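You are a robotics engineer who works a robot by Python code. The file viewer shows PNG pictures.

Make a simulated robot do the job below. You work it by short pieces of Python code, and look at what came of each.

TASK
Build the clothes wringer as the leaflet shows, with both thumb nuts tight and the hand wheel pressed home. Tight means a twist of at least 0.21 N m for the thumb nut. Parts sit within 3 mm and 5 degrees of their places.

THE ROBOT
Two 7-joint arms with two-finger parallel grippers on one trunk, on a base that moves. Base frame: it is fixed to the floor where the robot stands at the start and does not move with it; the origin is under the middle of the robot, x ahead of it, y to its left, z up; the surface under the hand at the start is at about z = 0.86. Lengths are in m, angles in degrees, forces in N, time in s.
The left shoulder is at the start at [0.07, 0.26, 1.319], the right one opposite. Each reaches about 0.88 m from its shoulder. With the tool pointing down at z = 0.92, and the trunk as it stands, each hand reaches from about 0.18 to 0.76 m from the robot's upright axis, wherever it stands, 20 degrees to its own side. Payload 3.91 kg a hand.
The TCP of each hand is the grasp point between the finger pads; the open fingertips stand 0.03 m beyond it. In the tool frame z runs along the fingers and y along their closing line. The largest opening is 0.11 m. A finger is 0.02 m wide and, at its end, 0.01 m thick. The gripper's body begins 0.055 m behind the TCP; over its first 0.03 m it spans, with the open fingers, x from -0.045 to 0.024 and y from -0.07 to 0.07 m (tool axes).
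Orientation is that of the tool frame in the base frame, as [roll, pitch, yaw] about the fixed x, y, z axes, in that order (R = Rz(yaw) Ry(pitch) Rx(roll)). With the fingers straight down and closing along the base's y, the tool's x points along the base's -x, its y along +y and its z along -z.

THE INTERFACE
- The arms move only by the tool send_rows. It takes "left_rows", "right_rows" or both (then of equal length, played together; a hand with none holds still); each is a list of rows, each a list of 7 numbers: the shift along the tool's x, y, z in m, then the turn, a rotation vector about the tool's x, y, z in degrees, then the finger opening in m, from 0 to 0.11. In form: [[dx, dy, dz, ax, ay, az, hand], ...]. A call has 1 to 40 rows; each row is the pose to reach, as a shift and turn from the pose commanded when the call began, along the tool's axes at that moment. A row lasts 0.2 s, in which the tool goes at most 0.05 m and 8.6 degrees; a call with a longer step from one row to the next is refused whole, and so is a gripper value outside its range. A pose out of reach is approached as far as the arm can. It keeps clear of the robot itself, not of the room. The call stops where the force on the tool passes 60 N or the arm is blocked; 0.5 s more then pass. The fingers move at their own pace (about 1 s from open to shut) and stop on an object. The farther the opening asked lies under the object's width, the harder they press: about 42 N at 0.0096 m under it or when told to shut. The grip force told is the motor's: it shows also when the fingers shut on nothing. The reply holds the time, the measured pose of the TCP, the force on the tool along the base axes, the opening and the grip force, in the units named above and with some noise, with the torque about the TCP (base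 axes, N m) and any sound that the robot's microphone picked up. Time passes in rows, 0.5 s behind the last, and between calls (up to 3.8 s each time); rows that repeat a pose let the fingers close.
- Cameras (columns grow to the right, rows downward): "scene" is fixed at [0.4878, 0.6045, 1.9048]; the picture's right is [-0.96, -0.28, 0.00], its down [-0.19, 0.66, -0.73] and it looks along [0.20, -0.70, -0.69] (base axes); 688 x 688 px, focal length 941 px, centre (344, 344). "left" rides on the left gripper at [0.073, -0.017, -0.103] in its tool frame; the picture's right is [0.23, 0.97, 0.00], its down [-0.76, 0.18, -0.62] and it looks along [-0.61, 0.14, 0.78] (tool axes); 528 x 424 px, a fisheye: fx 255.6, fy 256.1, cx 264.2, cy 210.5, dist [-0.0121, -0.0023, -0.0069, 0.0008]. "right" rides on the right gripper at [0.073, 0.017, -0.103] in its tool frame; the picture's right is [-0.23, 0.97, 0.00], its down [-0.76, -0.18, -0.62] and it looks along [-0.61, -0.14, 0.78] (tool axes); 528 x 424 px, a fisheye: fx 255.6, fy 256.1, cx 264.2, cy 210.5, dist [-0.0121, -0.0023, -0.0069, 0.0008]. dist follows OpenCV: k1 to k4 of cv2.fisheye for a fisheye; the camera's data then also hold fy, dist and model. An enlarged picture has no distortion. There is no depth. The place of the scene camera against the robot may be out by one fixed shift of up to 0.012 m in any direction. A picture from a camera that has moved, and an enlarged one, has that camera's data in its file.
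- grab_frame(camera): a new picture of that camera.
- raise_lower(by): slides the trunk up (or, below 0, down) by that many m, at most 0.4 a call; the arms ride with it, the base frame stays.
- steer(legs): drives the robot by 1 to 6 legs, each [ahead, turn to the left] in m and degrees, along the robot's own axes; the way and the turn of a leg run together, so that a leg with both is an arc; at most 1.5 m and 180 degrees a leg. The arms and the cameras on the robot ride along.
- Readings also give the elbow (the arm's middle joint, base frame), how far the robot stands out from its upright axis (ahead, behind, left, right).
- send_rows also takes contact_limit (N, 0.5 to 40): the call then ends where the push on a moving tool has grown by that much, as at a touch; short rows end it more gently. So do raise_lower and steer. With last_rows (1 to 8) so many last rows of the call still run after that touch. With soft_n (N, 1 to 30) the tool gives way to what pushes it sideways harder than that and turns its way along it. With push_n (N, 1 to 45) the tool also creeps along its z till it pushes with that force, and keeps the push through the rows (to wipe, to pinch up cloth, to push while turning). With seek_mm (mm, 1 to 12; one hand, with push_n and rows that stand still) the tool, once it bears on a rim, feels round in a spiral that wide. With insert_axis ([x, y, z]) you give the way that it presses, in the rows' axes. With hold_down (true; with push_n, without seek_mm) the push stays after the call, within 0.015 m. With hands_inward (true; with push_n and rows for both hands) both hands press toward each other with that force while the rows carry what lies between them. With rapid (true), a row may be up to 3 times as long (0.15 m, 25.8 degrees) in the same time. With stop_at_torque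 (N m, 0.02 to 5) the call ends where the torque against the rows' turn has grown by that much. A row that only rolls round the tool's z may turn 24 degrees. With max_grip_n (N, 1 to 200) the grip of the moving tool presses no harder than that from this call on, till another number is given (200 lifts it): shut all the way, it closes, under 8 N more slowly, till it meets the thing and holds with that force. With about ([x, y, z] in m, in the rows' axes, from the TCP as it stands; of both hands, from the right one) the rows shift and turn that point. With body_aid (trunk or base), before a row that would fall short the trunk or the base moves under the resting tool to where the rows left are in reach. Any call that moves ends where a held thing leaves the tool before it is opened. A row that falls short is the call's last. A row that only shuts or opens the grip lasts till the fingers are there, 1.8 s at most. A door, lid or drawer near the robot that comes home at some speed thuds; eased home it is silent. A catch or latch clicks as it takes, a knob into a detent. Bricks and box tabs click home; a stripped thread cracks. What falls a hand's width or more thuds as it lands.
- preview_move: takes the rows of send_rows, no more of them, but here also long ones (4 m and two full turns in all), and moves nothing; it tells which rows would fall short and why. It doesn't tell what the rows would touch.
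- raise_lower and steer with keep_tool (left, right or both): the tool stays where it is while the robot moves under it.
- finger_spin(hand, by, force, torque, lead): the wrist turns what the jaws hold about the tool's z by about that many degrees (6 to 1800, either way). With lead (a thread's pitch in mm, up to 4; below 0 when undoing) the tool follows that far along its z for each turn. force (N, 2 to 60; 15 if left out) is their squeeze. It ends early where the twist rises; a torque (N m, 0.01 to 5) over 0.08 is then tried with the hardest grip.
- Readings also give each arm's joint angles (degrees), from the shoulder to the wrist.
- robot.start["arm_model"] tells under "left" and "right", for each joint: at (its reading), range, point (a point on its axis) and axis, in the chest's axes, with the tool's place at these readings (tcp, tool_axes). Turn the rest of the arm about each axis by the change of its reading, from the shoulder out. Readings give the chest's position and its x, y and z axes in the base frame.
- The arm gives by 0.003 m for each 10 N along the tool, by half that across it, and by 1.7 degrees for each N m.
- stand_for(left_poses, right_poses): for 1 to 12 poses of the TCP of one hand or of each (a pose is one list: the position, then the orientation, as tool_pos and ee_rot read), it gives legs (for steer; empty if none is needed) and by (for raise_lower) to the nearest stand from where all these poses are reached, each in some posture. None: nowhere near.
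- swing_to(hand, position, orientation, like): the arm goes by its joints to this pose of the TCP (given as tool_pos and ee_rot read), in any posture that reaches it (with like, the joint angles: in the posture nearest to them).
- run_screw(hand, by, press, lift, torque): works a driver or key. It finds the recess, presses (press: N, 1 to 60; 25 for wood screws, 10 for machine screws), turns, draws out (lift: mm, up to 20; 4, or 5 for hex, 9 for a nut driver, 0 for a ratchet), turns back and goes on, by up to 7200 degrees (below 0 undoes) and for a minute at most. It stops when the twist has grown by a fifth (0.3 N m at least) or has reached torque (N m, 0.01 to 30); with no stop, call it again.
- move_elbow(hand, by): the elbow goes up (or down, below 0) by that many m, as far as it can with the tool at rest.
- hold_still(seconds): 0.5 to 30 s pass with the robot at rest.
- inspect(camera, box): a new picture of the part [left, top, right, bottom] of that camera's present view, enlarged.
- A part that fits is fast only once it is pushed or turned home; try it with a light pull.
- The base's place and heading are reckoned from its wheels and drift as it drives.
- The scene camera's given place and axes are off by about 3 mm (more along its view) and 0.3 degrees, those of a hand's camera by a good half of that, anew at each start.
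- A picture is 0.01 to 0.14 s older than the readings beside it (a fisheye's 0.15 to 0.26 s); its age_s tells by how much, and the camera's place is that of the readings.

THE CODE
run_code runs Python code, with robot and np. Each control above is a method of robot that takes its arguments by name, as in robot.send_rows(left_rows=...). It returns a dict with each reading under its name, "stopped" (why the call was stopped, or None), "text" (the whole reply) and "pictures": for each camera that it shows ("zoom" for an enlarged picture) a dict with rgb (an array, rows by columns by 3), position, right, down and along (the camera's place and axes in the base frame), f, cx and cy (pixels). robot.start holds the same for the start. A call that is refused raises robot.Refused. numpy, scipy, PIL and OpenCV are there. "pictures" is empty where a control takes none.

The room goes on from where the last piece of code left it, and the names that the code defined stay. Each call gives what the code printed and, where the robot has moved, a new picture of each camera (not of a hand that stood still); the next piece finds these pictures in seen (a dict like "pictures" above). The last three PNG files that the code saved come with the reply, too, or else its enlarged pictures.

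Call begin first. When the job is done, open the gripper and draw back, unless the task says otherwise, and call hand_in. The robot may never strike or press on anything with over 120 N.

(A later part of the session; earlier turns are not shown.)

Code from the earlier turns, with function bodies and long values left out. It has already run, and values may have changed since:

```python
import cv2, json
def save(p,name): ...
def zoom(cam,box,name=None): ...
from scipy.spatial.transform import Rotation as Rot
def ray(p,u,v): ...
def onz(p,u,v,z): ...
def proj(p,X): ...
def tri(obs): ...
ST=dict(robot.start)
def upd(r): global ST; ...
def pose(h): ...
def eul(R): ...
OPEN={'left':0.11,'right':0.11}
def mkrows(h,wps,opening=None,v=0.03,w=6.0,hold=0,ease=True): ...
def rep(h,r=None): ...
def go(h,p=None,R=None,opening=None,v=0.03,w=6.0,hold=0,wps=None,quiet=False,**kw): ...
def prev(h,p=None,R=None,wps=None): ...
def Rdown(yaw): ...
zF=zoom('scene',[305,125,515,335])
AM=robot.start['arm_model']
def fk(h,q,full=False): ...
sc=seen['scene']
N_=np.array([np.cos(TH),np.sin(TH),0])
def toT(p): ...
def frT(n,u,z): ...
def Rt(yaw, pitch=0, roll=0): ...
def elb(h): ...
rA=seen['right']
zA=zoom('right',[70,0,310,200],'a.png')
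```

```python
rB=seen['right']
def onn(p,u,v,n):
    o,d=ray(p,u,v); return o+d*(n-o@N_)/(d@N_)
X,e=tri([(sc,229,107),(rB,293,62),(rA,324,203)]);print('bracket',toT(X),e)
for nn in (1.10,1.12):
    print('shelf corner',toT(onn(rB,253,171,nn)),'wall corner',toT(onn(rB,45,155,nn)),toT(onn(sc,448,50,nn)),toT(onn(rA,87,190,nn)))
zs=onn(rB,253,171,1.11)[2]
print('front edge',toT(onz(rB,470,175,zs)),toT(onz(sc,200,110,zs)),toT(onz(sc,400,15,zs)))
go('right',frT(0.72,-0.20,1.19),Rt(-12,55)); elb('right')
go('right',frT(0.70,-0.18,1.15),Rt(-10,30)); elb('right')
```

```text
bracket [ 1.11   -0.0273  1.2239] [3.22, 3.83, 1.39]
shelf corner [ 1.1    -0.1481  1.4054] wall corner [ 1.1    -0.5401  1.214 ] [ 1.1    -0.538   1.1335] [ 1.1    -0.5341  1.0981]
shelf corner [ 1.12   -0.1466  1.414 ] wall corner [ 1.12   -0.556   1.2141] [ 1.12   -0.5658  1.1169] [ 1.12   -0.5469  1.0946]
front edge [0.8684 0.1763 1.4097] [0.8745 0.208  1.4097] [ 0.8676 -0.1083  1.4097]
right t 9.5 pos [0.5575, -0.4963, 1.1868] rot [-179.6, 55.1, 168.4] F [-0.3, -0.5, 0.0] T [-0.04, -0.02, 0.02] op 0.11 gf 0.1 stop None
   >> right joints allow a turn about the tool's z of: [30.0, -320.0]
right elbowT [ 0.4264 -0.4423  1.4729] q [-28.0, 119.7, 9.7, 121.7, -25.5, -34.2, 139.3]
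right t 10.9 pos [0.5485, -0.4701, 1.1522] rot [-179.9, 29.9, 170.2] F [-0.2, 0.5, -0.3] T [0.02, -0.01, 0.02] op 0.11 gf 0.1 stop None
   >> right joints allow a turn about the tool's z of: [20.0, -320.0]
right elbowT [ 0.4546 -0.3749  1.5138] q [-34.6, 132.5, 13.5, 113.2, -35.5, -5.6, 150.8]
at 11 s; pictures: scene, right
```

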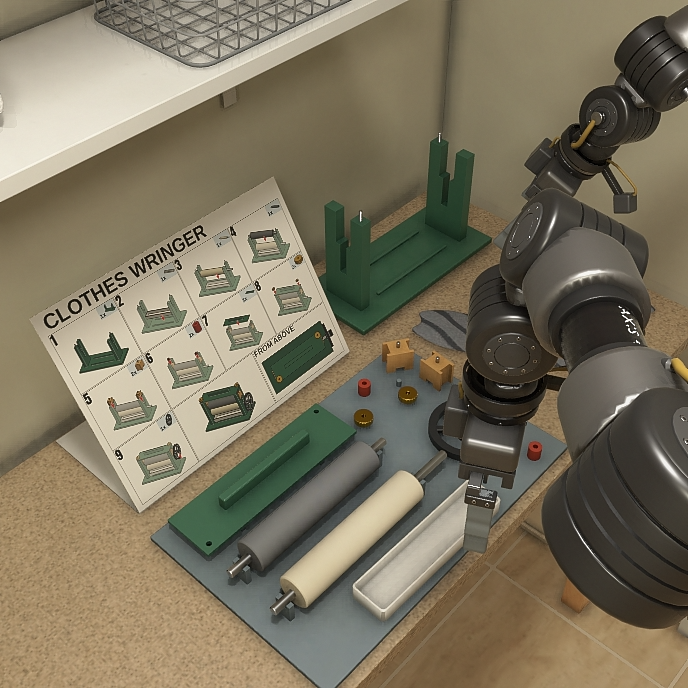

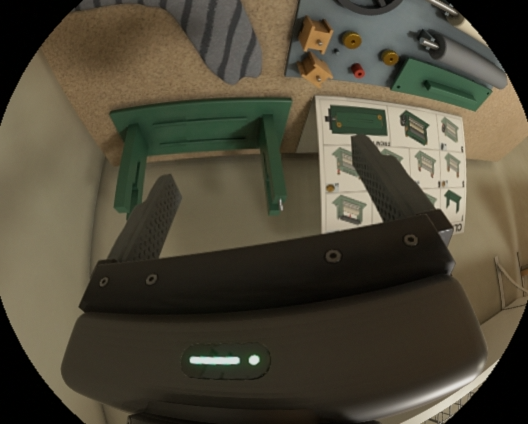

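```python
from scipy.optimize import least_squares
def chest():
    return np.array(ST['chest position']),np.array(ST['chest axes']).T
def ik(h,p,R,q0,ch=None,wq=0.002,margin=4,qpref=None):
    c,A=ch or chest(); pl=A.T@(np.asarray(p)-c); Rl=A.T@R
    rg=np.array(AM[h]['range']); lo=rg[:,0]+margin; hi=rg[:,1]-margin
    qp=np.array(q0 if qpref is None else qpref,float)
    def f(q):
        a,B=fk(h,q); return np.r_[(a-pl)*10,Rot.from_matrix(B@Rl.T).as_rotvec()*2,wq*np.radians(q-qp)]
    s=least_squares(f,np.clip(q0,lo+.01,hi-.01),bounds=(lo,hi),x_scale=30,max_nfev=60)
    a,B,pts,_=fk(h,s.x,True)
    return s.x,np.linalg.norm(a-pl),np.degrees(Rot.from_matrix(B@Rl.T).magnitude()),pts@A.T+c
prev('left',[0.50,0.30,1.2],Rt(-26,20))
for q0 in ([30,40,0,90,0,-90,0],[30,80,-60,90,0,-60,0],[0,100,0,90,60,0,-90],[0,100,0,90,-60,0,90]):
    q,e,er,pts=ik('left',[0.50,0.30,1.15],Rt(-26,0),q0);print(q.round(0),e,er,pts[3])
```

```text
every row is in reach
[  21.    2.    5.  128.   -0. -111.  -31.] 0.0838776091524909 38.00876447966576 [0.2346 0.2738 0.9747]
[ 116.   41. -111.  109.  -80.   17.  131.] 4.957206897800959e-07 0.00022196992702542957 [0.3494 0.4838 1.4431]
[ -62.  143.   22.   64.   80.  111. -130.] 0.11204106908340984 38.257028955137734 [0.357  0.4777 1.4364]
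[-55. 143.  53. 111. -67.  21. 133.] 5.091750776942909e-07 0.00019528643045383848 [0.3397 0.4673 1.4852]
at 11 s; pictures: scene
```

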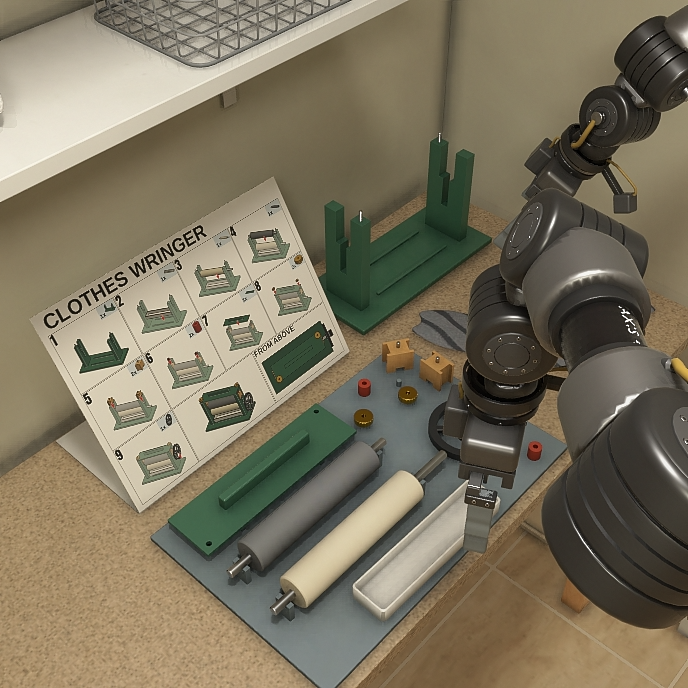

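```python
go('left',[0.50,0.30,1.2],Rt(-26,20)); elb('left')
```

```text
left t 13.9 pos [0.4994, 0.2989, 1.1986] rot [179.8, 20.0, 153.9] F [-0.7, 0.2, 0.6] T [0.03, 0.0, -0.01] op 0.11 gf 0.1 stop None
   >> left joints allow a turn about the tool's z of: [310.0, -30.0]
left elbowT [0.0222 0.6115 1.458 ] q [124.8, 51.3, -111.0, 123.0, -69.6, 7.2, 136.3]
at 14 s; pictures: scene, left
```

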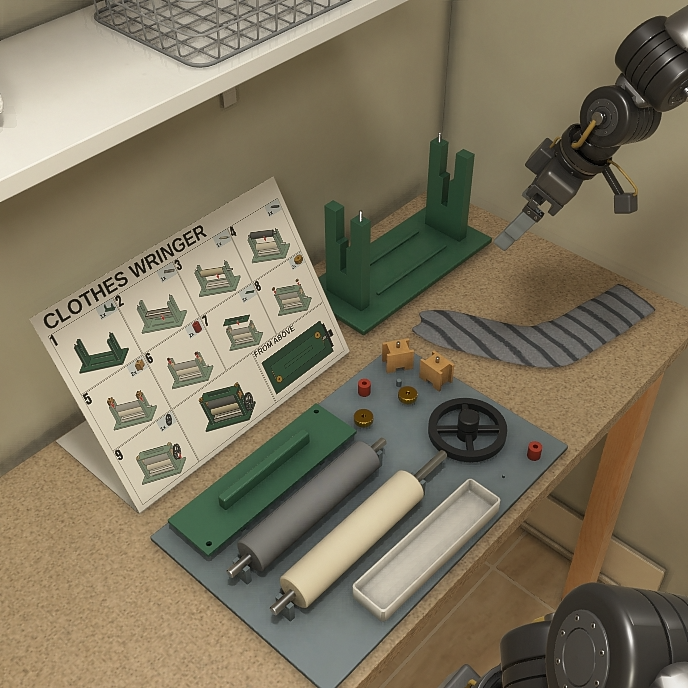

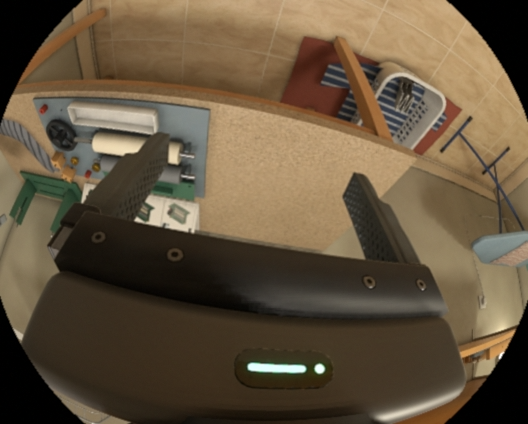

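```python
lB=seen['left']; sc=seen['scene']
for n,(u,v,z) in dict(tFL=(415,158,.86),tBL=(325,250,.86),matFL=(210,110,.86),leg=(340,39,0),rug1=(304,37,0),rug2=(283,100,0),rug3=(462,110,0),bask=(385,70,0.0),legR=(105,12,0),iron=(473,248,.85),ironfoot=(470,118,0),ironfoot2=(510,148,0)).items(): print(n,toT(onz(lB,u,v,z)))
zW=zoom('scene',[415,375,555,515]); zT=zoom('scene',[340,465,510,635]); zC=zoom('scene',[215,415,455,655])
```

```text
tFL [0.5162 0.8779 0.86  ]
tBL [1.0825 0.882  0.86  ]
matFL [0.5348 0.399  0.86  ]
leg [0.5592 0.8311 0.    ]
rug1 [0.6108 0.6595 0.    ]
rug2 [1.0248 0.6621 0.    ]
rug3 [0.6107 1.7747 0.    ]
bask [0.6288 1.1303 0.    ]
legR [ 0.5679 -0.4203  0.    ]
iron [0.884  1.6599 0.85  ]
ironfoot [0.6266 1.8864 0.    ]
ironfoot2 [0.6145 2.5381 0.    ]
at 14 s; pictures: 036_zoom.png, 037_zoom.png, 038_zoom.png
```

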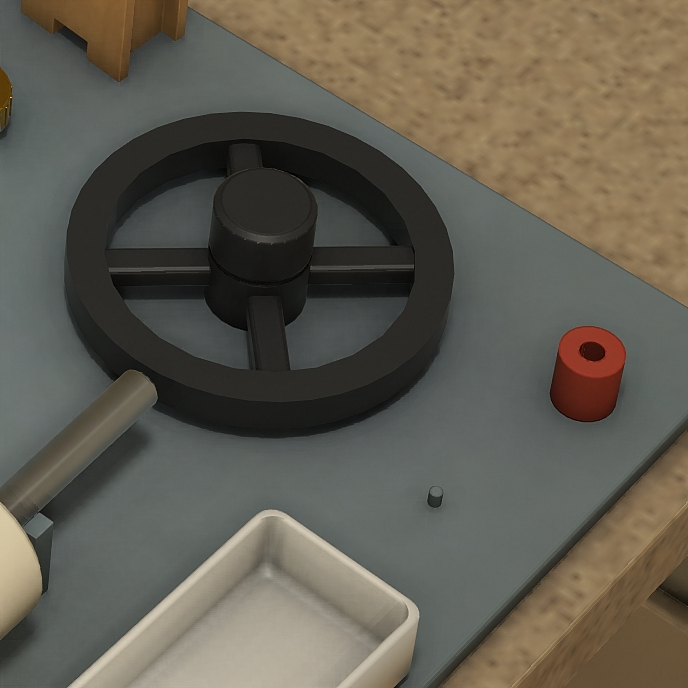

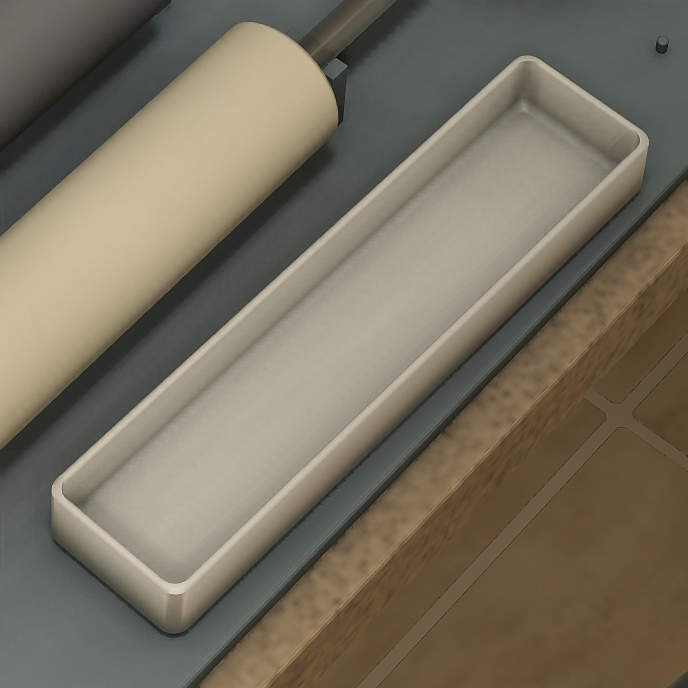

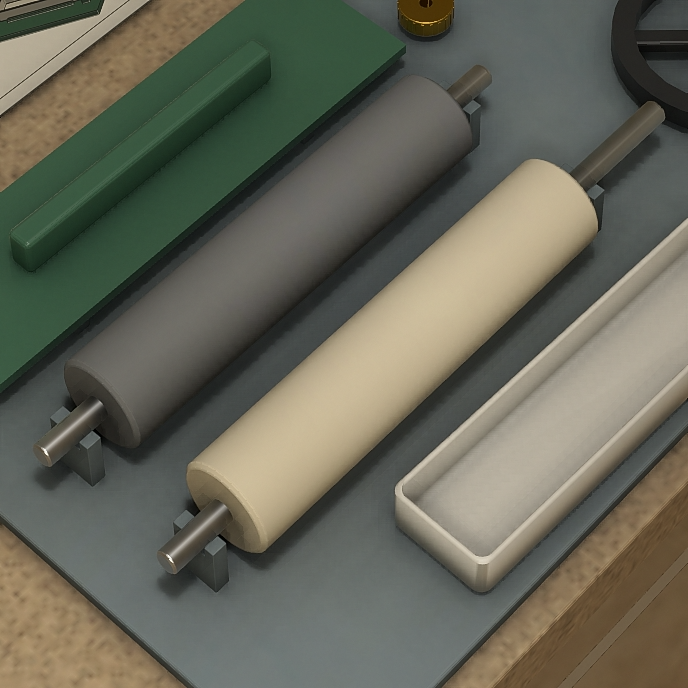

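```python
import time
go('right',frT(0.62,-0.24,1.14),Rt(-15,12)); elb('right')
r=upd(robot.steer(legs=[[0.19,0]])); print(r['text']); elb('right')
```

```text
right t 15.3 pos [0.4512, -0.4899, 1.1427] rot [179.7, 11.9, 164.9] F [1.1, 0.2, 0.1] T [0.01, -0.02, -0.02] op 0.11 gf 0.1 stop None
   >> right joints allow a turn about the tool's z of: [20.0, -330.0]
right elbowT [ 0.4277 -0.3984  1.5258] q [-26.4, 130.1, 7.1, 117.7, -45.6, 9.8, 153.7]
time_s: 17.3
left_tool_pos: [0.6897, 0.2998, 1.1976]
left_ee_rot: [-180.0, 19.9, 153.9]
left_force: [0.4, 1.0, 0.9]
left_ft_torque: [0.01, 0.03, 0.01]
left_opening: 0.11
left_gripper_force: 0.0
left_joint angles: [124.7, 51.3, -111.0, 123.0, -69.6, 7.2, 136.3]
left_elbow: [0.4801, 0.5367, 1.4547]
right_tool_pos: [0.6424, -0.4889, 1.1415]
right_ee_rot: [179.8, 11.8, 165.0]
right_force: [0.1, 0.2, 0.1]
right_ft_torque: [0.02, 0.05, -0.01]
right_opening: 0.11
right_gripper_force: 0.0
right_joint angles: [-26.5, 130.2, 7.1, 117.7, -45.6, 9.8, 153.7]
right_elbow: [0.3939, -0.5446, 1.5259]
trunk travel left (down, up): [-0.829, 0.111]
robot x, y, heading: [0.1879, 0.0005, -0.0]
stands out: [0.547, 0.284, 0.612, 0.63]
chest position: [0.1903, 0.0013, 1.3199]
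chest axes: [[1.0, 0.0014, -0.0025], [-0.0014, 1.0, 0.0], [0.0025, 0.0, 1.0]]
right elbowT [ 0.5939 -0.3147  1.5259] q [-26.5, 130.2, 7.1, 117.7, -45.6, 9.8, 153.7]
at 17 s; pictures: scene, right, left
```

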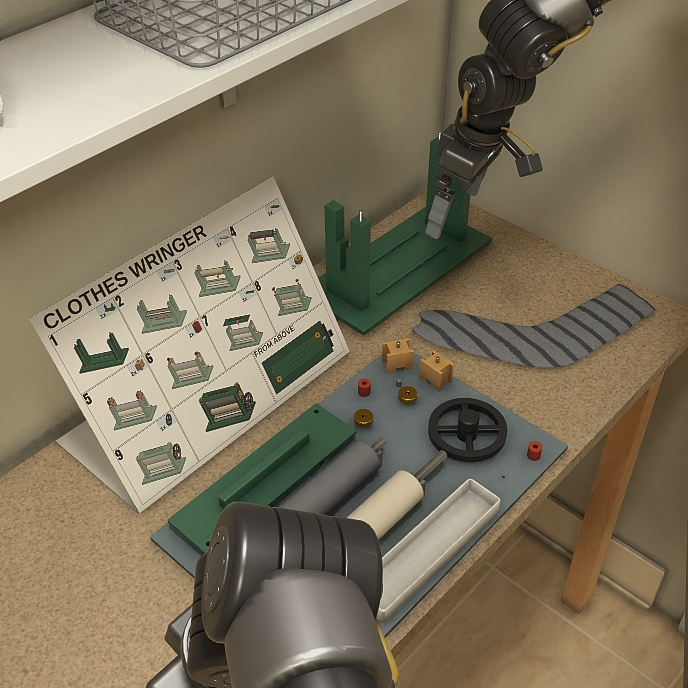

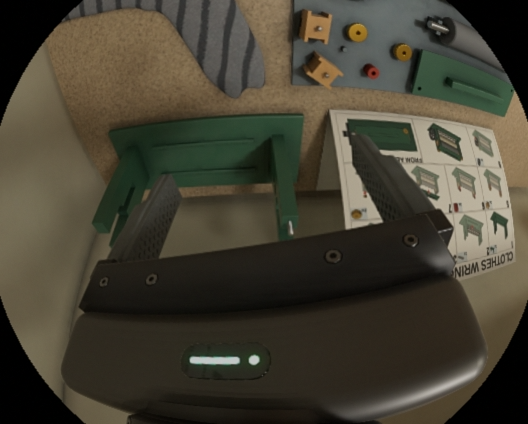

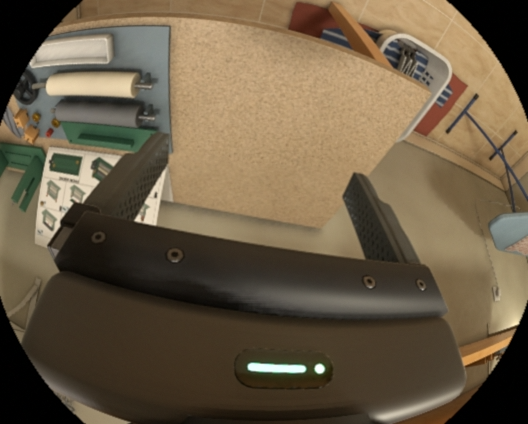

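```python
G=dict(xi=.112,xo=.136,yo=.04,yw=.016,yn=.007,zb=.012,zt=.18,zs=.12,z0=.07,L=.172,W=.07,zst=.198,ys=.028,xr=.08,yr=.031,zr=.017)
def Tz(x,y,z,yaw):
    T=np.eye(4);T[:3,:3]=Rot.from_euler('z',yaw,degrees=True).as_matrix();T[:3,3]=[x,y,z];return T
def ap(T,p): return T[:3,:3]@np.asarray(p,float)+T[:3,3]
obsF=[('-xo,yo,zt',64,264),('-xi,yo,zt',93,246),('-xi,yw,zt',129,266),('-xo,yw,zt',100,283),('-xo,-yw,zt',149,312),('-xi,-yo,zt',215,314),('-xo,-yo,zt',186,331),
('-xo,-yo,zb',186,610),('-xi,-yo,zb',211,593),('-xo,yo,zb',71,540),('-xo,yw,zs',103,385),('-xo,yn,zs',117,393),('-xi,yn,zs',143,376),('-xo,-yn,zs',136,404),('-xo,yn,z0',117,479),('-xo,-yn,z0',136,490),
('-(xi+xo)/2,-ys,zst',182,280),('-(xi+xo)/2,-ys,zt',183,313),('xi,yo,zt',411,53),('xo,yw,zt',470,56),('xi,yw,zt',444,70),('xi,-yw,zt',494,95),('xo,-yw,zt',519,78),('xo,-yo,zt',556,96),('xi,-yo,zt',531,112),
('xi,yo,zb',394,322),('xi,-yo,zb',508,383),('xo,-yo,zb',528,367),('xi,yw,zs',440,168),('xi,yn,zs',453,175),('xi,-yn,zs',473,186),('xi,yn,z0',447,259),('xi,-yn,z0',466,269),('(xi+xo)/2,ys,zst',442,24),('(xi+xo)/2,ys,zt',442,55),
('-L,-W,zb',192,679),('L,-W,zb',613,370),('L,-W,0',612,386),('-xr,-yr,zr',237,549),('xr,-yr,zr',462,396),('xr,yr,zr',373,349)]
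keys=list(G)
def resF(x):
    g=dict(zip(keys,x[3:]));T=Tz(x[0],x[1],.86,x[2])
    return np.concatenate([proj(zF,ap(T,eval(e,{},g)))-[u,v] for e,u,v in obsF])
c=frT(.975,-.27,0)
s=least_squares(resF,[c[0],c[1],-117]+[G[k] for k in keys],x_scale=[.01,.01,1]+[.01]*len(keys))
print(s.x[:3],toT([s.x[0],s.x[1],0]),{k:round(v,4) for k,v in zip(keys,s.x[3:])},np.abs(s.fun).max(),s.fun.std())
G=dict(zip(keys,s.x[3:])); TF=Tz(s.x[0],s.x[1],.86,s.x[2])
z1=zoom('right',[90,100,200,240],'a.png'); z2=zoom('right',[220,100,350,250],'b.png')
```

```text
[   0.7584   -0.6744 -117.206 ] [ 0.9782 -0.2703  0.    ] {'xi': np.float64(0.1211), 'xo': np.float64(0.1405), 'yo': np.float64(0.0403), 'yw': np.float64(0.0162), 'yn': np.float64(0.0066), 'zb': np.float64(0.0121), 'zt': np.float64(0.1861), 'zs': np.float64(0.1258), 'z0': np.float64(0.0721), 'L': np.float64(0.1735), 'W': np.float64(0.0764), 'zst': np.float64(0.2046), 'ys': np.float64(0.0281), 'xr': np.float64(0.0913), 'yr': np.float64(0.0315), 'zr': np.float64(0.0161)} 3.3120798492063273 1.2632619143273527
at 17 s; pictures: a.png, b.png
```

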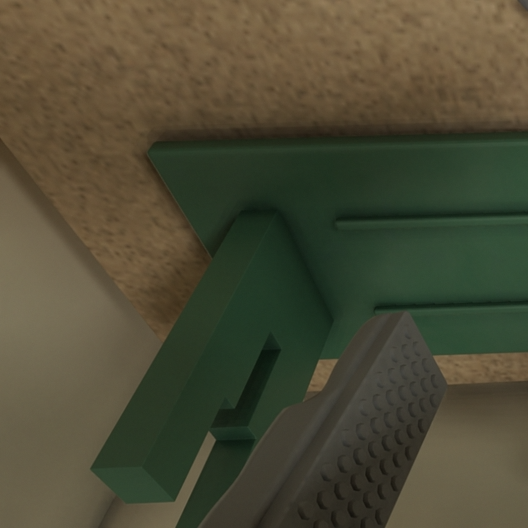

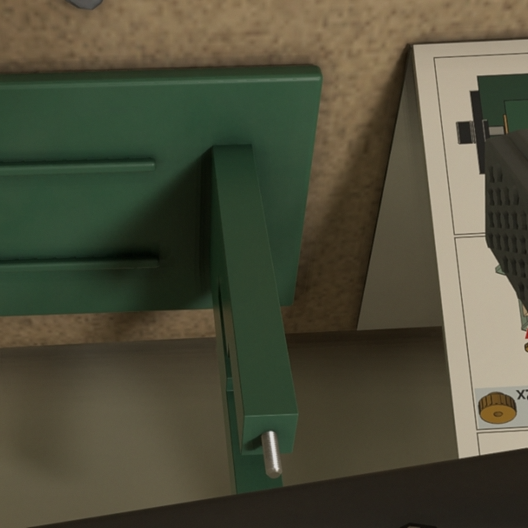

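```python
G={k:float(v) for k,v in G.items()}
def frame_edges(g=None):
    g=g or G; E=[]
    xi,xo,yo,yw,yn,zb,zt,zs,z0,L,W=[g[k] for k in 'xi xo yo yw yn zb zt zs z0 L W'.split()]
    prof=[(-yo,zb),(-yo,zt),(-yw,zt),(-yw,zs),(-yn,zs),(-yn,z0),(yn,z0),(yn,zs),(yw,zs),(yw,zt),(yo,zt),(yo,zb)]
    for s in(-1,1):
        for i,(y,z) in enumerate(prof):
            y2,z2=prof[(i+1)%len(prof)]
            for x in(xi,xo): E.append(((s*x,y,z),(s*x,y2,z2)))
            E.append(((s*xi,y,z),(s*xo,y,z)))
        E.append(((s*(xi+xo)/2,s*g['ys'],zt),(s*(xi+xo)/2,s*g['ys'],g['zst'])))
        E.append(((-g['xr'],s*g['yr'],g['zr']),(g['xr'],s*g['yr'],g['zr'])))
    c=[(-L,-W),(L,-W),(L,W),(-L,W)]
    for i in range(4): E.append((c[i]+(zb,),c[(i+1)%4]+(zb,)))
    return E
def overlay(p,items,name=None,scale=1.0,pts=None):
    im=np.ascontiguousarray(p['rgb'].astype(np.uint8)).copy()
    if scale!=1: im=cv2.resize(im,None,fx=scale,fy=scale,interpolation=cv2.INTER_CUBIC)
    for T,E,col in items:
        for a,b in E:
            P=[ap(T,np.array(a)*(1-t)+np.array(b)*t) for t in np.linspace(0,1,6)]
            if min((q-p['position'])@p['along'] for q in P)<0.01: continue
            uv=np.array([proj(p,q) for q in P])
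            if np.abs(uv).max()>5000: continue
            cv2.polylines(im,[np.round((uv*scale+(scale-1)/2)*16).astype(np.int32)],False,col,1,cv2.LINE_AA,4)
    for q in (pts or []):
        uv=proj(p,q)*scale+(scale-1)/2; cv2.drawMarker(im,tuple(int(round(x)) for x in uv),(255,0,255),cv2.MARKER_CROSS,12,1)
    if name: save(im,name)
    return im
overlay(z1,[(TF,frame_edges(),(255,255,0))],'a.png');overlay(z2,[(TF,frame_edges(),(255,255,0))],'b.png');overlay(zF,[(TF,frame_edges(),(255,255,0))],'c.png');
```

```text
at 17 s; pictures: a.png, b.png, c.png
```

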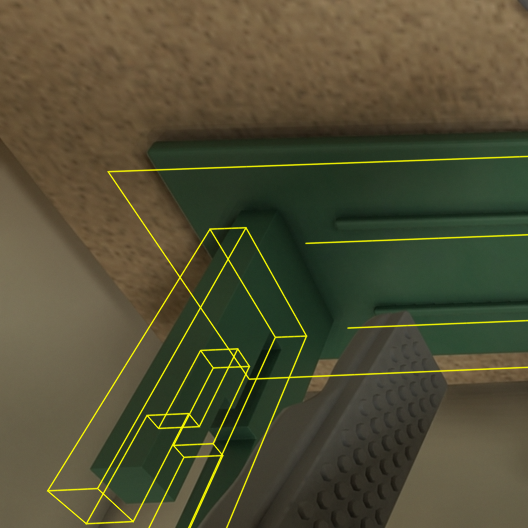

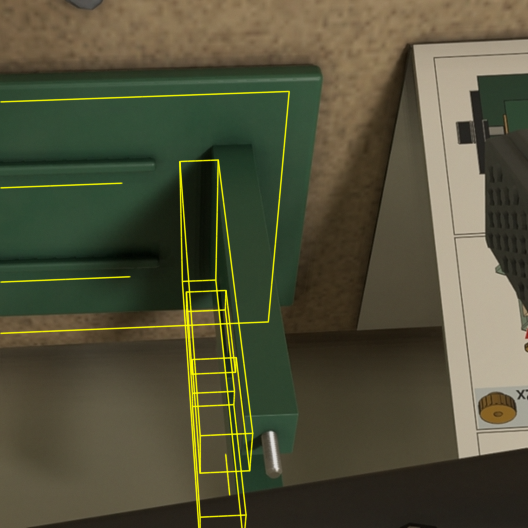

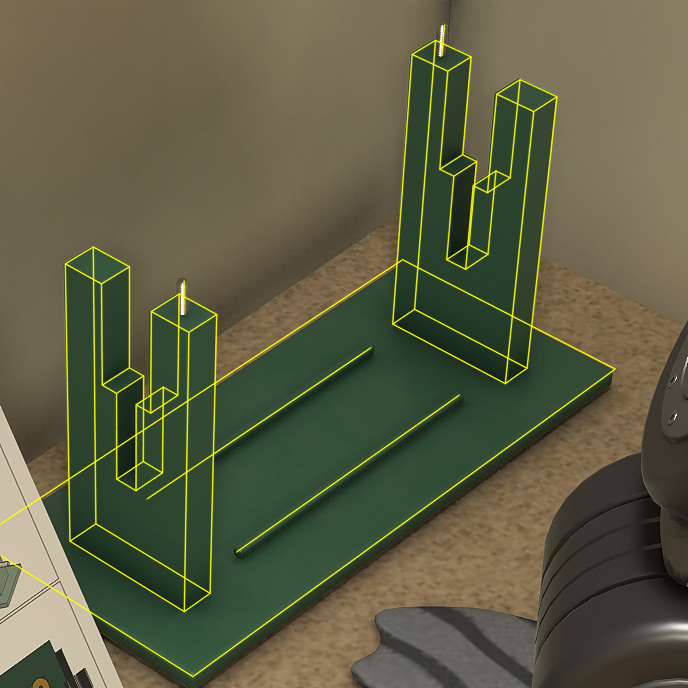

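```python
def fitpose(obs,T0,g=None,free='xyzw',verbose=True):
    g=g or G
    def mk(x):
        d=dict(zip(free,x)); T=T0.copy()
        T[:3,3]+=[d.get('x',0),d.get('y',0),d.get('z',0)]
        T[:3,:3]=Rot.from_rotvec([d.get('r',0),d.get('p',0),d.get('w',0)]).as_matrix()@T0[:3,:3]; return T
    def f(x):
        T=mk(x); return np.concatenate([proj(p,ap(T,eval(e,{},g) if isinstance(e,str) else e))-[u,v] for p,e,u,v in obs])
    s=least_squares(f,np.zeros(len(free)),x_scale=0.01); T=mk(s.x)
    if verbose: print('pose',T[:3,3],np.round(eul(T[:3,:3]),2),'T',toT(T[:3,3]),'res',s.fun.round(1))
    return T
ob=[(z1,'xo,-yo,zt',91,468),(z1,'xi,-yo,zt',140,466),(z1,'xi,-yw,zt',175,500),(z1,'xo,-yo,zb',241,212),(z1,'xi,-yo,zb',277,211),(z1,'xi,yo,zb',333,321),(z1,'L,-W,zb',146,153),
(z2,'-xi,-yo,zt',244,417),(z2,'-xo,-yo,zt',297,413),(z2,'-xo,-yw,zt',294,453),(z2,'-xi,-yo,zb',212,147),(z2,'-xo,-yo,zb',251,145),(z2,'-L,-W,zb',322,77),(z2,'-L,W,zb',294,304)]
TFs=TF.copy(); TF=fitpose(ob,TF)
print(TF[:3,3]-TFs[:3,3])
post=ap(TF,[.130,-.028,.185]); print(post,toT(post))
yawF=eul(TF[:3,:3])[2]+90
for pit in (0,10,20):
    q,e,er,pts=ik('right',post+[0,0,-.015],Rt(yawF,pit),ST['right_joint angles']);print(q.round(0),round(e,4),round(er,2),toT(pts[3]))
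prev('right',post+[0,0,.06],Rt(yawF,10))
```

```text
pose [ 0.7626 -0.6574  0.8536] [   0.      0.   -117.59] T [ 0.9745 -0.2531  0.8536] res [ 0.5 -0.   1.3 -0.1 -1.1  0.2  0.4  0.8  0.4  0.7 -0.3  0.9 -3.7  0.9  1.4 -2.8  0.5 -1.  -2.6 -2.5  0.9 -0.   0.   0.8  2.3  0.  -0.4  5.7]
[ 0.0042  0.017  -0.0064]
[ 0.6776 -0.7596  1.0386] [ 0.9434 -0.3824  1.0386]
[-62. 129. -10.  58. -14.  44. 146.] 0.0187 4.45 [ 0.6769 -0.2876  1.4015]
[-62. 126.  -7.  59. -13.  37. 145.] 0.0022 0.48 [ 0.6717 -0.2998  1.3958]
[-55. 118.   2.  67. -23.  21. 134.] 0.0 0.0 [ 0.6428 -0.3437  1.3949]
every row is in reach
at 17 s; pictures: scene
```

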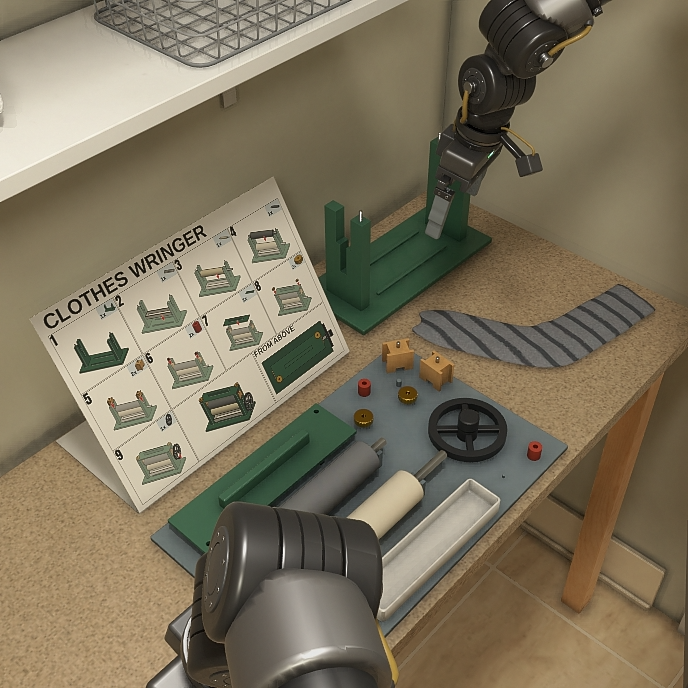

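```python
go('right',post+[0,0,.075]-0.015*N_,Rt(yawF,10),opening=0.06,v=0.025); elb('right')
z3=zoom('right',[170,60,330,220]); overlay(z3,[(TF,frame_edges(),(255,255,0))],'a.png');
```

```text
right t 20.0 pos [0.6644, -0.7544, 1.1157] rot [179.9, 10.1, 152.4] F [0.5, 0.0, 0.2] T [0.01, 0.02, 0.03] op 0.0601 gf 0.0 stop None
   >> right joints allow a turn about the tool's z of: [70.0, -360.0]
right elbowT [ 0.6455 -0.3232  1.4427] q [-46.2, 123.9, -0.1, 61.6, -40.7, 37.6, 126.8]
at 20 s; pictures: scene, right, left, a.png
```

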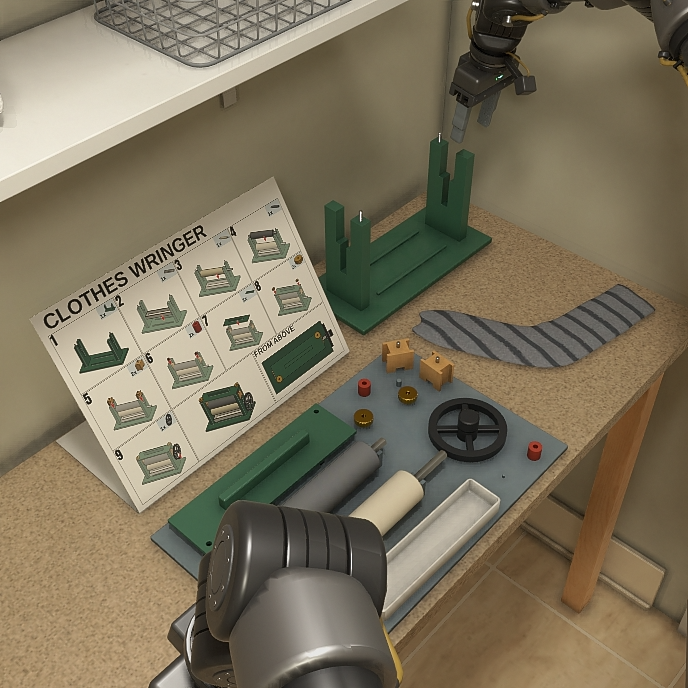

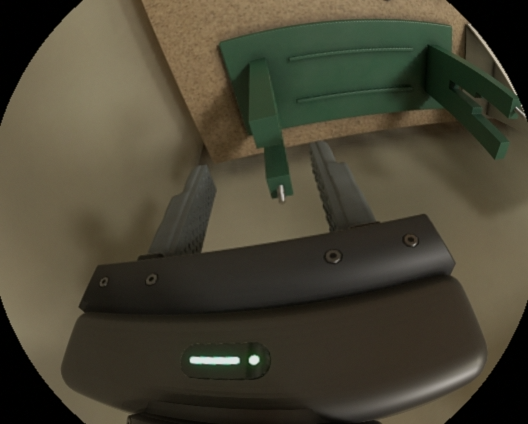

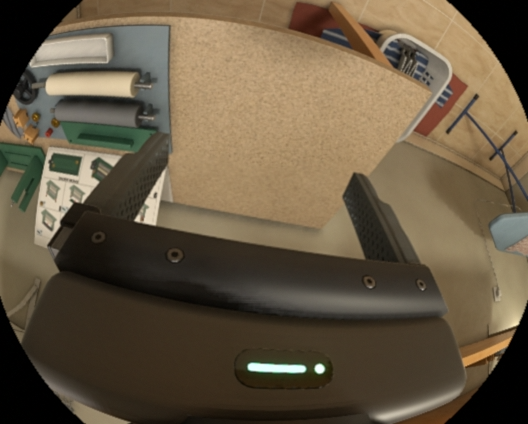

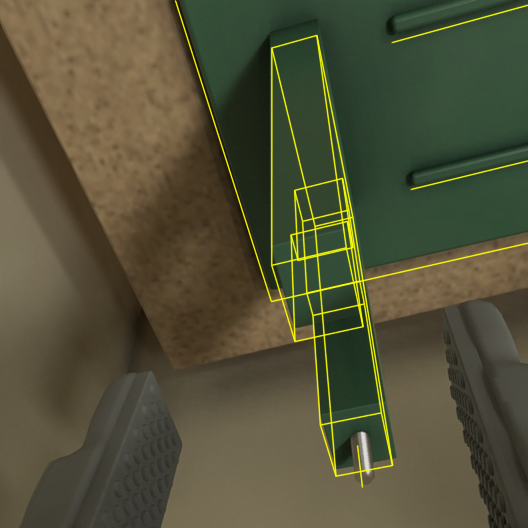

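```python
ob3=[(z3,'xo,-yo,zt',272,247),(z3,'xi,-yo,zt',349,230),(z3,'xi,-yw,zt',366,313),(z3,'xo,-yw,zt',296,329),(z3,'xo,-yo,zb',272,33),(z3,'xi,-yo,zb',317,21),(z3,'xo,yw,zt',320,415),(z3,'xi,yw,zt',383,403),(z3,'xi,yo,zt',397,457),(z3,'xo,yo,zt',337,467)]
T3=fitpose(ob3,TF,free='xyz'); TF=fitpose(ob+ob3,TF)
post=ap(T3,[.1308,-.028,.186]); print(post,toT(post))
```

```text
pose [ 0.7587 -0.6534  0.8555] [   0.      0.   -117.59] T [ 0.9692 -0.2514  0.8555] res [-0.2  1.1 -0.3 -0.2 -0.3 -0.4 -0.4 -1.  -0.4  0.5  0.5 -0.5  1.5  0.   1.1 -0.6 -1.7  0.   0.4  1.1]
pose [ 0.7613 -0.6555  0.854 ] [   0.      0.   -118.22] T [ 0.9724 -0.252   0.854 ] res [-1.8 -5.  -0.1 -4.8 -2.8 -3.9 -0.2 -4.7  0.3 -4.5 -1.5 -2.9 -4.7 -6.1  5.6 -3.6  4.8 -1.3  0.8 -2.8  3.9 -1.   3.1  0.1  6.4 -0.1  0.1  5.9  1.1
  4.3  0.2  4.1 -1.   2.6 -0.4  1.2  0.5  4.1  1.1  3.8  0.2  1.3 -0.9  1.3 -4.4  1.4 -1.8  1.8]
[ 0.6733 -0.7564  1.0415] [ 0.938  -0.3814  1.0415]
at 20 s; pictures: none, as the robot has not moved
```

```python
yawF=-27.6
go('right',post+[0,0,.04]-0.003*N_,Rt(yawF,8),opening=0.05,v=0.02)
go('right',post+[0,0,-.025],Rt(yawF,8),v=0.01,contact_limit=6); elb('right')
z4=zoom('right',[170,120,360,310]);
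```

```text
right t 20.9 pos [0.6699, -0.7559, 1.0811] rot [179.9, 7.9, 152.3] F [-0.9, 0.4, 0.0] T [0.0, -0.01, -0.03] op 0.0501 gf 0.2 stop None
   >> right joints allow a turn about the tool's z of: [60.0, -360.0]
right t 23.9 pos [0.6719, -0.7544, 1.0176] rot [179.9, 7.9, 152.3] F [0.4, 0.0, -0.3] T [0.01, 0.0, -0.01] op 0.0501 gf 0.1 stop None
   >> right joints allow a turn about the tool's z of: [40.0, -330.0]
right elbowT [ 0.6707 -0.3152  1.3761] q [-66.2, 122.7, 8.9, 55.3, -31.7, 36.7, 131.3]
at 24 s; pictures: scene, right, 051_zoom.png
```

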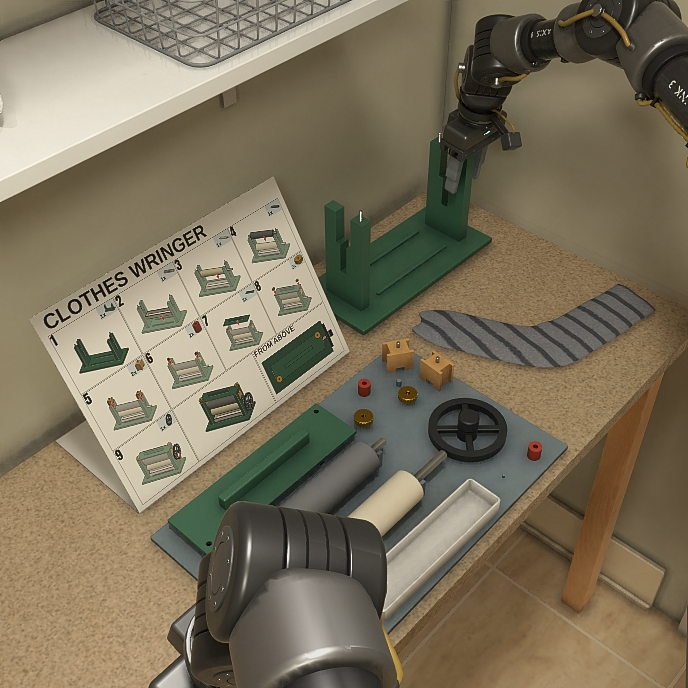

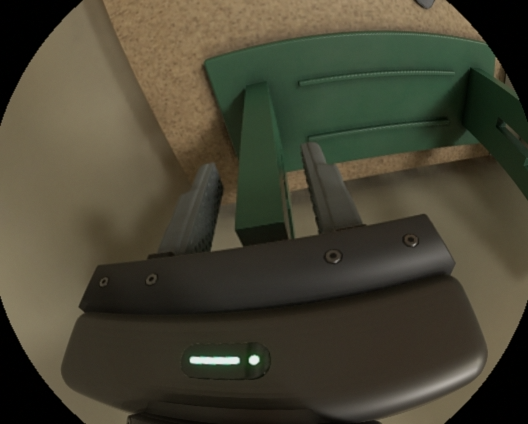

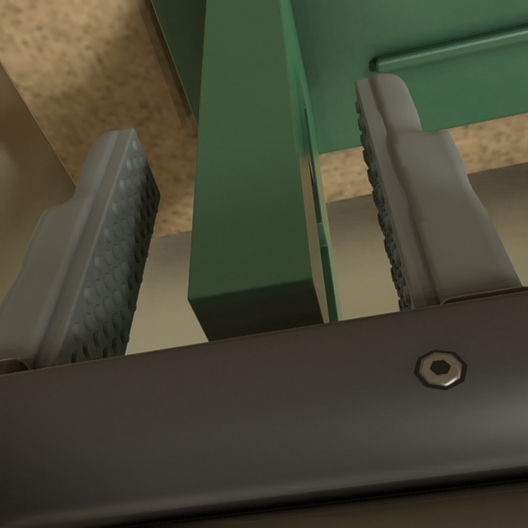

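```python
r=upd(robot.move_elbow(hand='right',by=-0.03)); rep('right',r); elb('right')
def grip(h,op=0.0,n=1,**kw):
    OPEN[h]=op
    r=upd(robot.send_rows(**{h+'_rows':[[0,0,0,0,0,0,op]]*n},**kw)); rep(h,r); return r
def still(h,s=0.6):
    r=upd(robot.hold_still(seconds=s)); rep(h); return np.array(ST[h+'_force']),np.array(ST[h+'_ft_torque'])
still('right')
grip('right',0.0,2)
still('right')
def rel(h,d,R=None,**kw):
    p,R0=pose(h); return go(h,p+np.asarray(d,float),R,**kw)
rel('right',[0,0,0.004],v=0.002,contact_limit=15); still('right')
```

```text
right t 24.6 pos [0.6715, -0.7546, 1.0176] rot [179.9, 7.9, 152.3] F [0.2, 0.0, -0.3] T [0.0, 0.01, 0.03] op 0.0501 gf 0.2 stop None
   >> right hand out of reach, approached as far as the arm can: row 1
right elbowT [ 0.6707 -0.3152  1.3761] q [-66.2, 122.6, 8.9, 55.3, -31.7, 36.6, 131.3]
right t 25.1 pos [0.6716, -0.7545, 1.0176] rot [179.9, 7.9, 152.3] F [0.8, -0.8, -0.3] T [-0.01, 0.01, 0.0] op 0.0501 gf 0.1 stop None
right t 26.1 pos [0.6732, -0.7522, 1.016] rot [-180.0, 7.9, 152.4] F [0.7, 4.6, -0.2] T [-0.09, 0.06, 0.01] op 0.0201 gf 42.2 stop None
   >> right joints allow a turn about the tool's z of: [40.0, -330.0]
right t 26.8 pos [0.6732, -0.7522, 1.016] rot [-180.0, 7.9, 152.4] F [1.1, 5.7, -0.6] T [-0.05, 0.04, 0.01] op 0.0201 gf 41.8 stop None
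right t 27.4 pos [0.6732, -0.7522, 1.016] rot [-180.0, 7.9, 152.4] F [2.7, 7.6, -6.8] T [-0.3, 0.42, -0.11] op 0.0201 gf 41.9 stop None
   >> right joints allow a turn about the tool's z of: [40.0, -340.0]
right t 28.1 pos [0.6732, -0.7522, 1.0161] rot [-180.0, 7.9, 152.4] F [2.2, 5.2, -6.3] T [-0.18, 0.11, -0.03] op 0.0201 gf 42.4 stop None
at 28 s; pictures: scene, right
```

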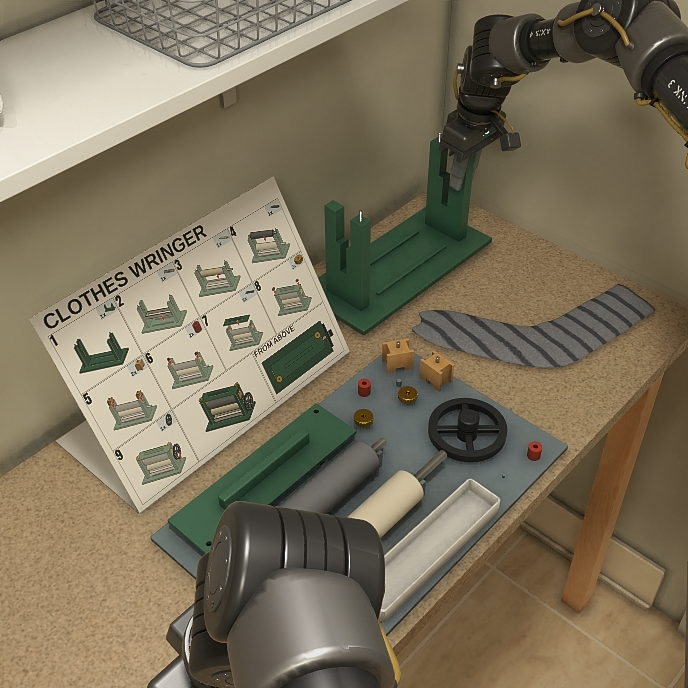

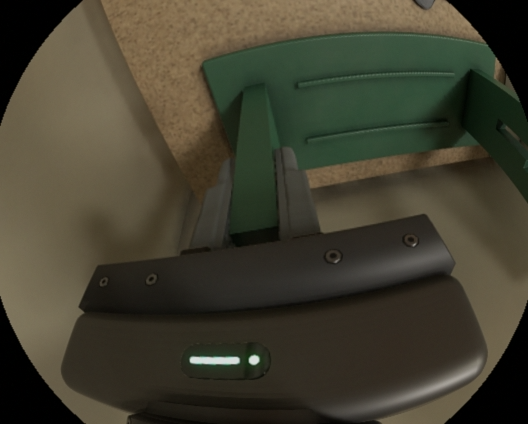

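```python
for i in range(4):
    rel('right',[0,0,0.002],v=0.002,quiet=True); F,Tq=still('right')
    if abs(F[2])>19: break
```

```text
right t 29.1 pos [0.6732, -0.7522, 1.0161] rot [179.9, 7.6, 152.4] F [1.7, 7.7, -11.1] T [-0.62, -0.05, -0.05] op 0.0201 gf 42.0 stop None
right t 30.1 pos [0.6732, -0.7522, 1.0162] rot [179.9, 7.5, 152.4] F [5.0, 5.4, -13.3] T [0.24, 0.27, 0.04] op 0.0201 gf 41.6 stop None
right t 31.0 pos [0.6732, -0.7522, 1.0162] rot [180.0, 7.5, 152.4] F [3.3, 7.0, -17.7] T [-0.1, 0.19, -0.03] op 0.0201 gf 41.5 stop None
right t 32.1 pos [0.6732, -0.7523, 1.0163] rot [180.0, 7.3, 152.4] F [2.0, 8.8, -21.6] T [-0.03, 0.02, -0.05] op 0.0201 gf 41.6 stop None
at 32 s; pictures: scene
```

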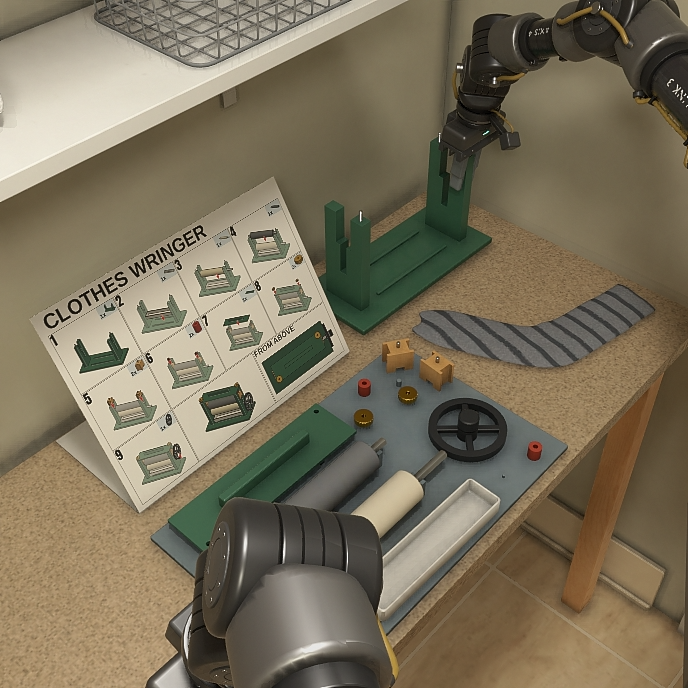

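```python
rel('right',[0,0,-0.012],v=0.004,quiet=True); still('right')
grip('right',0.05,2)
go('right',post+[0,0,.08]-0.02*N_,Rt(yawF,8),v=0.015); elb('right')
```

```text
right t 33.6 pos [0.6732, -0.7522, 1.0163] rot [179.9, 7.7, 152.4] F [3.7, 2.8, 2.4] T [0.11, 0.19, 0.01] op 0.0201 gf 42.2 stop None
right t 35.0 pos [0.6719, -0.7536, 1.0151] rot [179.9, 7.8, 152.4] F [-0.8, -0.5, 0.6] T [-0.01, -0.01, 0.01] op 0.05 gf 0.0 stop None
   >> right joints allow a turn about the tool's z of: [40.0, -330.0]
right t 37.1 pos [0.6556, -0.7483, 1.122] rot [-179.8, 8.3, 152.3] F [-0.1, -0.1, -0.6] T [0.02, 0.01, 0.02] op 0.05 gf 0.0 stop None
   >> right joints allow a turn about the tool's z of: [70.0, -360.0]
right elbowT [ 0.6372 -0.3237  1.447 ] q [-44.2, 123.9, 0.1, 63.0, -44.8, 37.7, 125.0]
at 37 s; pictures: scene, right
```

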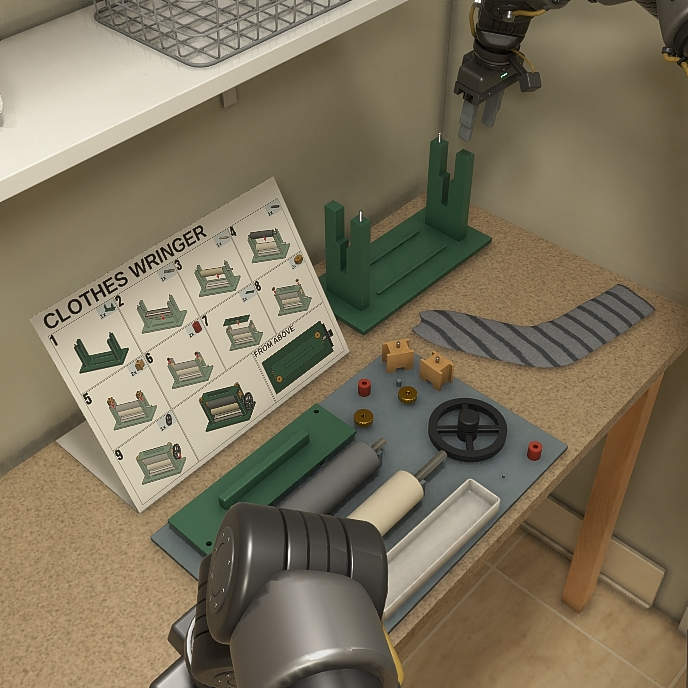

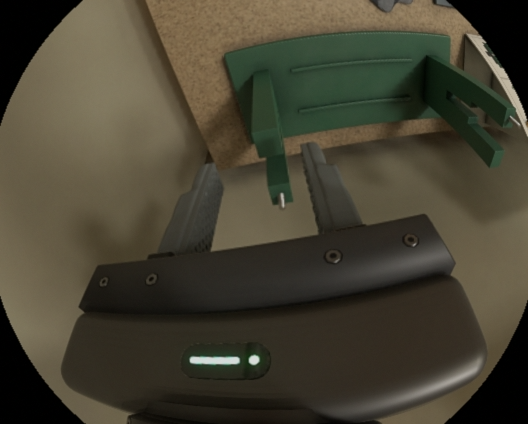

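```python
go('left',[0.66,0.40,1.15],Rt(-140,10),w=8); elb('left'); lC=seen['left'] if False else None
```

```text
left t 40.6 pos [0.6614, 0.4001, 1.1497] rot [-179.9, 10.0, 40.0] F [0.0, 0.6, -0.6] T [-0.01, -0.01, 0.0] op 0.11 gf 0.2 stop None
   >> left joints allow a turn about the tool's z of: [170.0, -170.0]
left elbowT [0.1936 0.6964 1.4536] q [124.9, 50.7, -127.3, 103.0, -77.0, 28.5, -3.0]
at 41 s; pictures: scene, left
```

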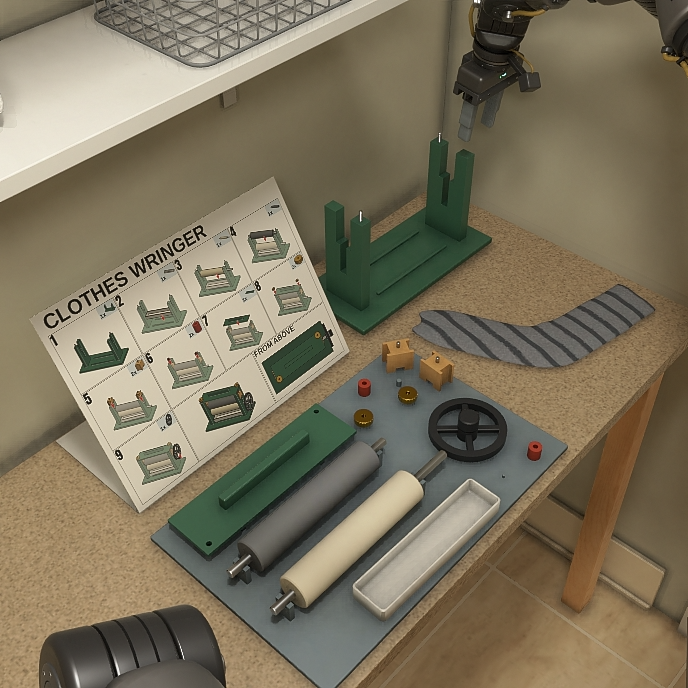

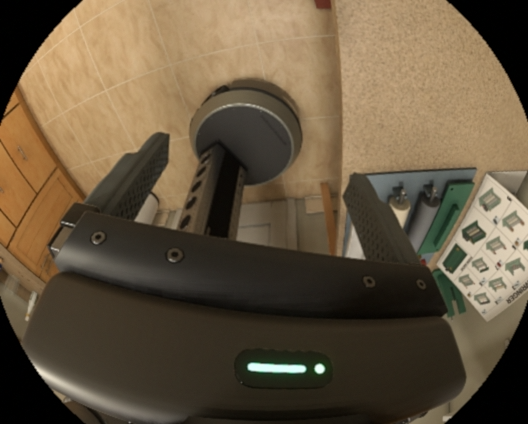

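```python
lC=seen['left']
go('left',[0.62,0.40,1.13],Rt(-135,55),w=8); elb('left')
```

```text
left t 42.3 pos [0.622, 0.399, 1.1313] rot [179.6, 51.1, 44.6] F [-0.4, 0.4, 0.5] T [0.0, 0.02, -0.01] op 0.11 gf 0.1 stop None
   >> left hand out of reach, approached as far as the arm can: row 6 (row 6: joint 3, 5 at its end (1 is at the shoulder); short by 0.003 m and 4.0 degrees) | left joints allow a turn about the tool's z of: [140.0, -200.0]
left elbowT [0.2624 0.6824 1.4234] q [115.5, 41.1, -147.8, 78.6, -81.3, 75.1, -33.1]
at 42 s; pictures: scene, left
```

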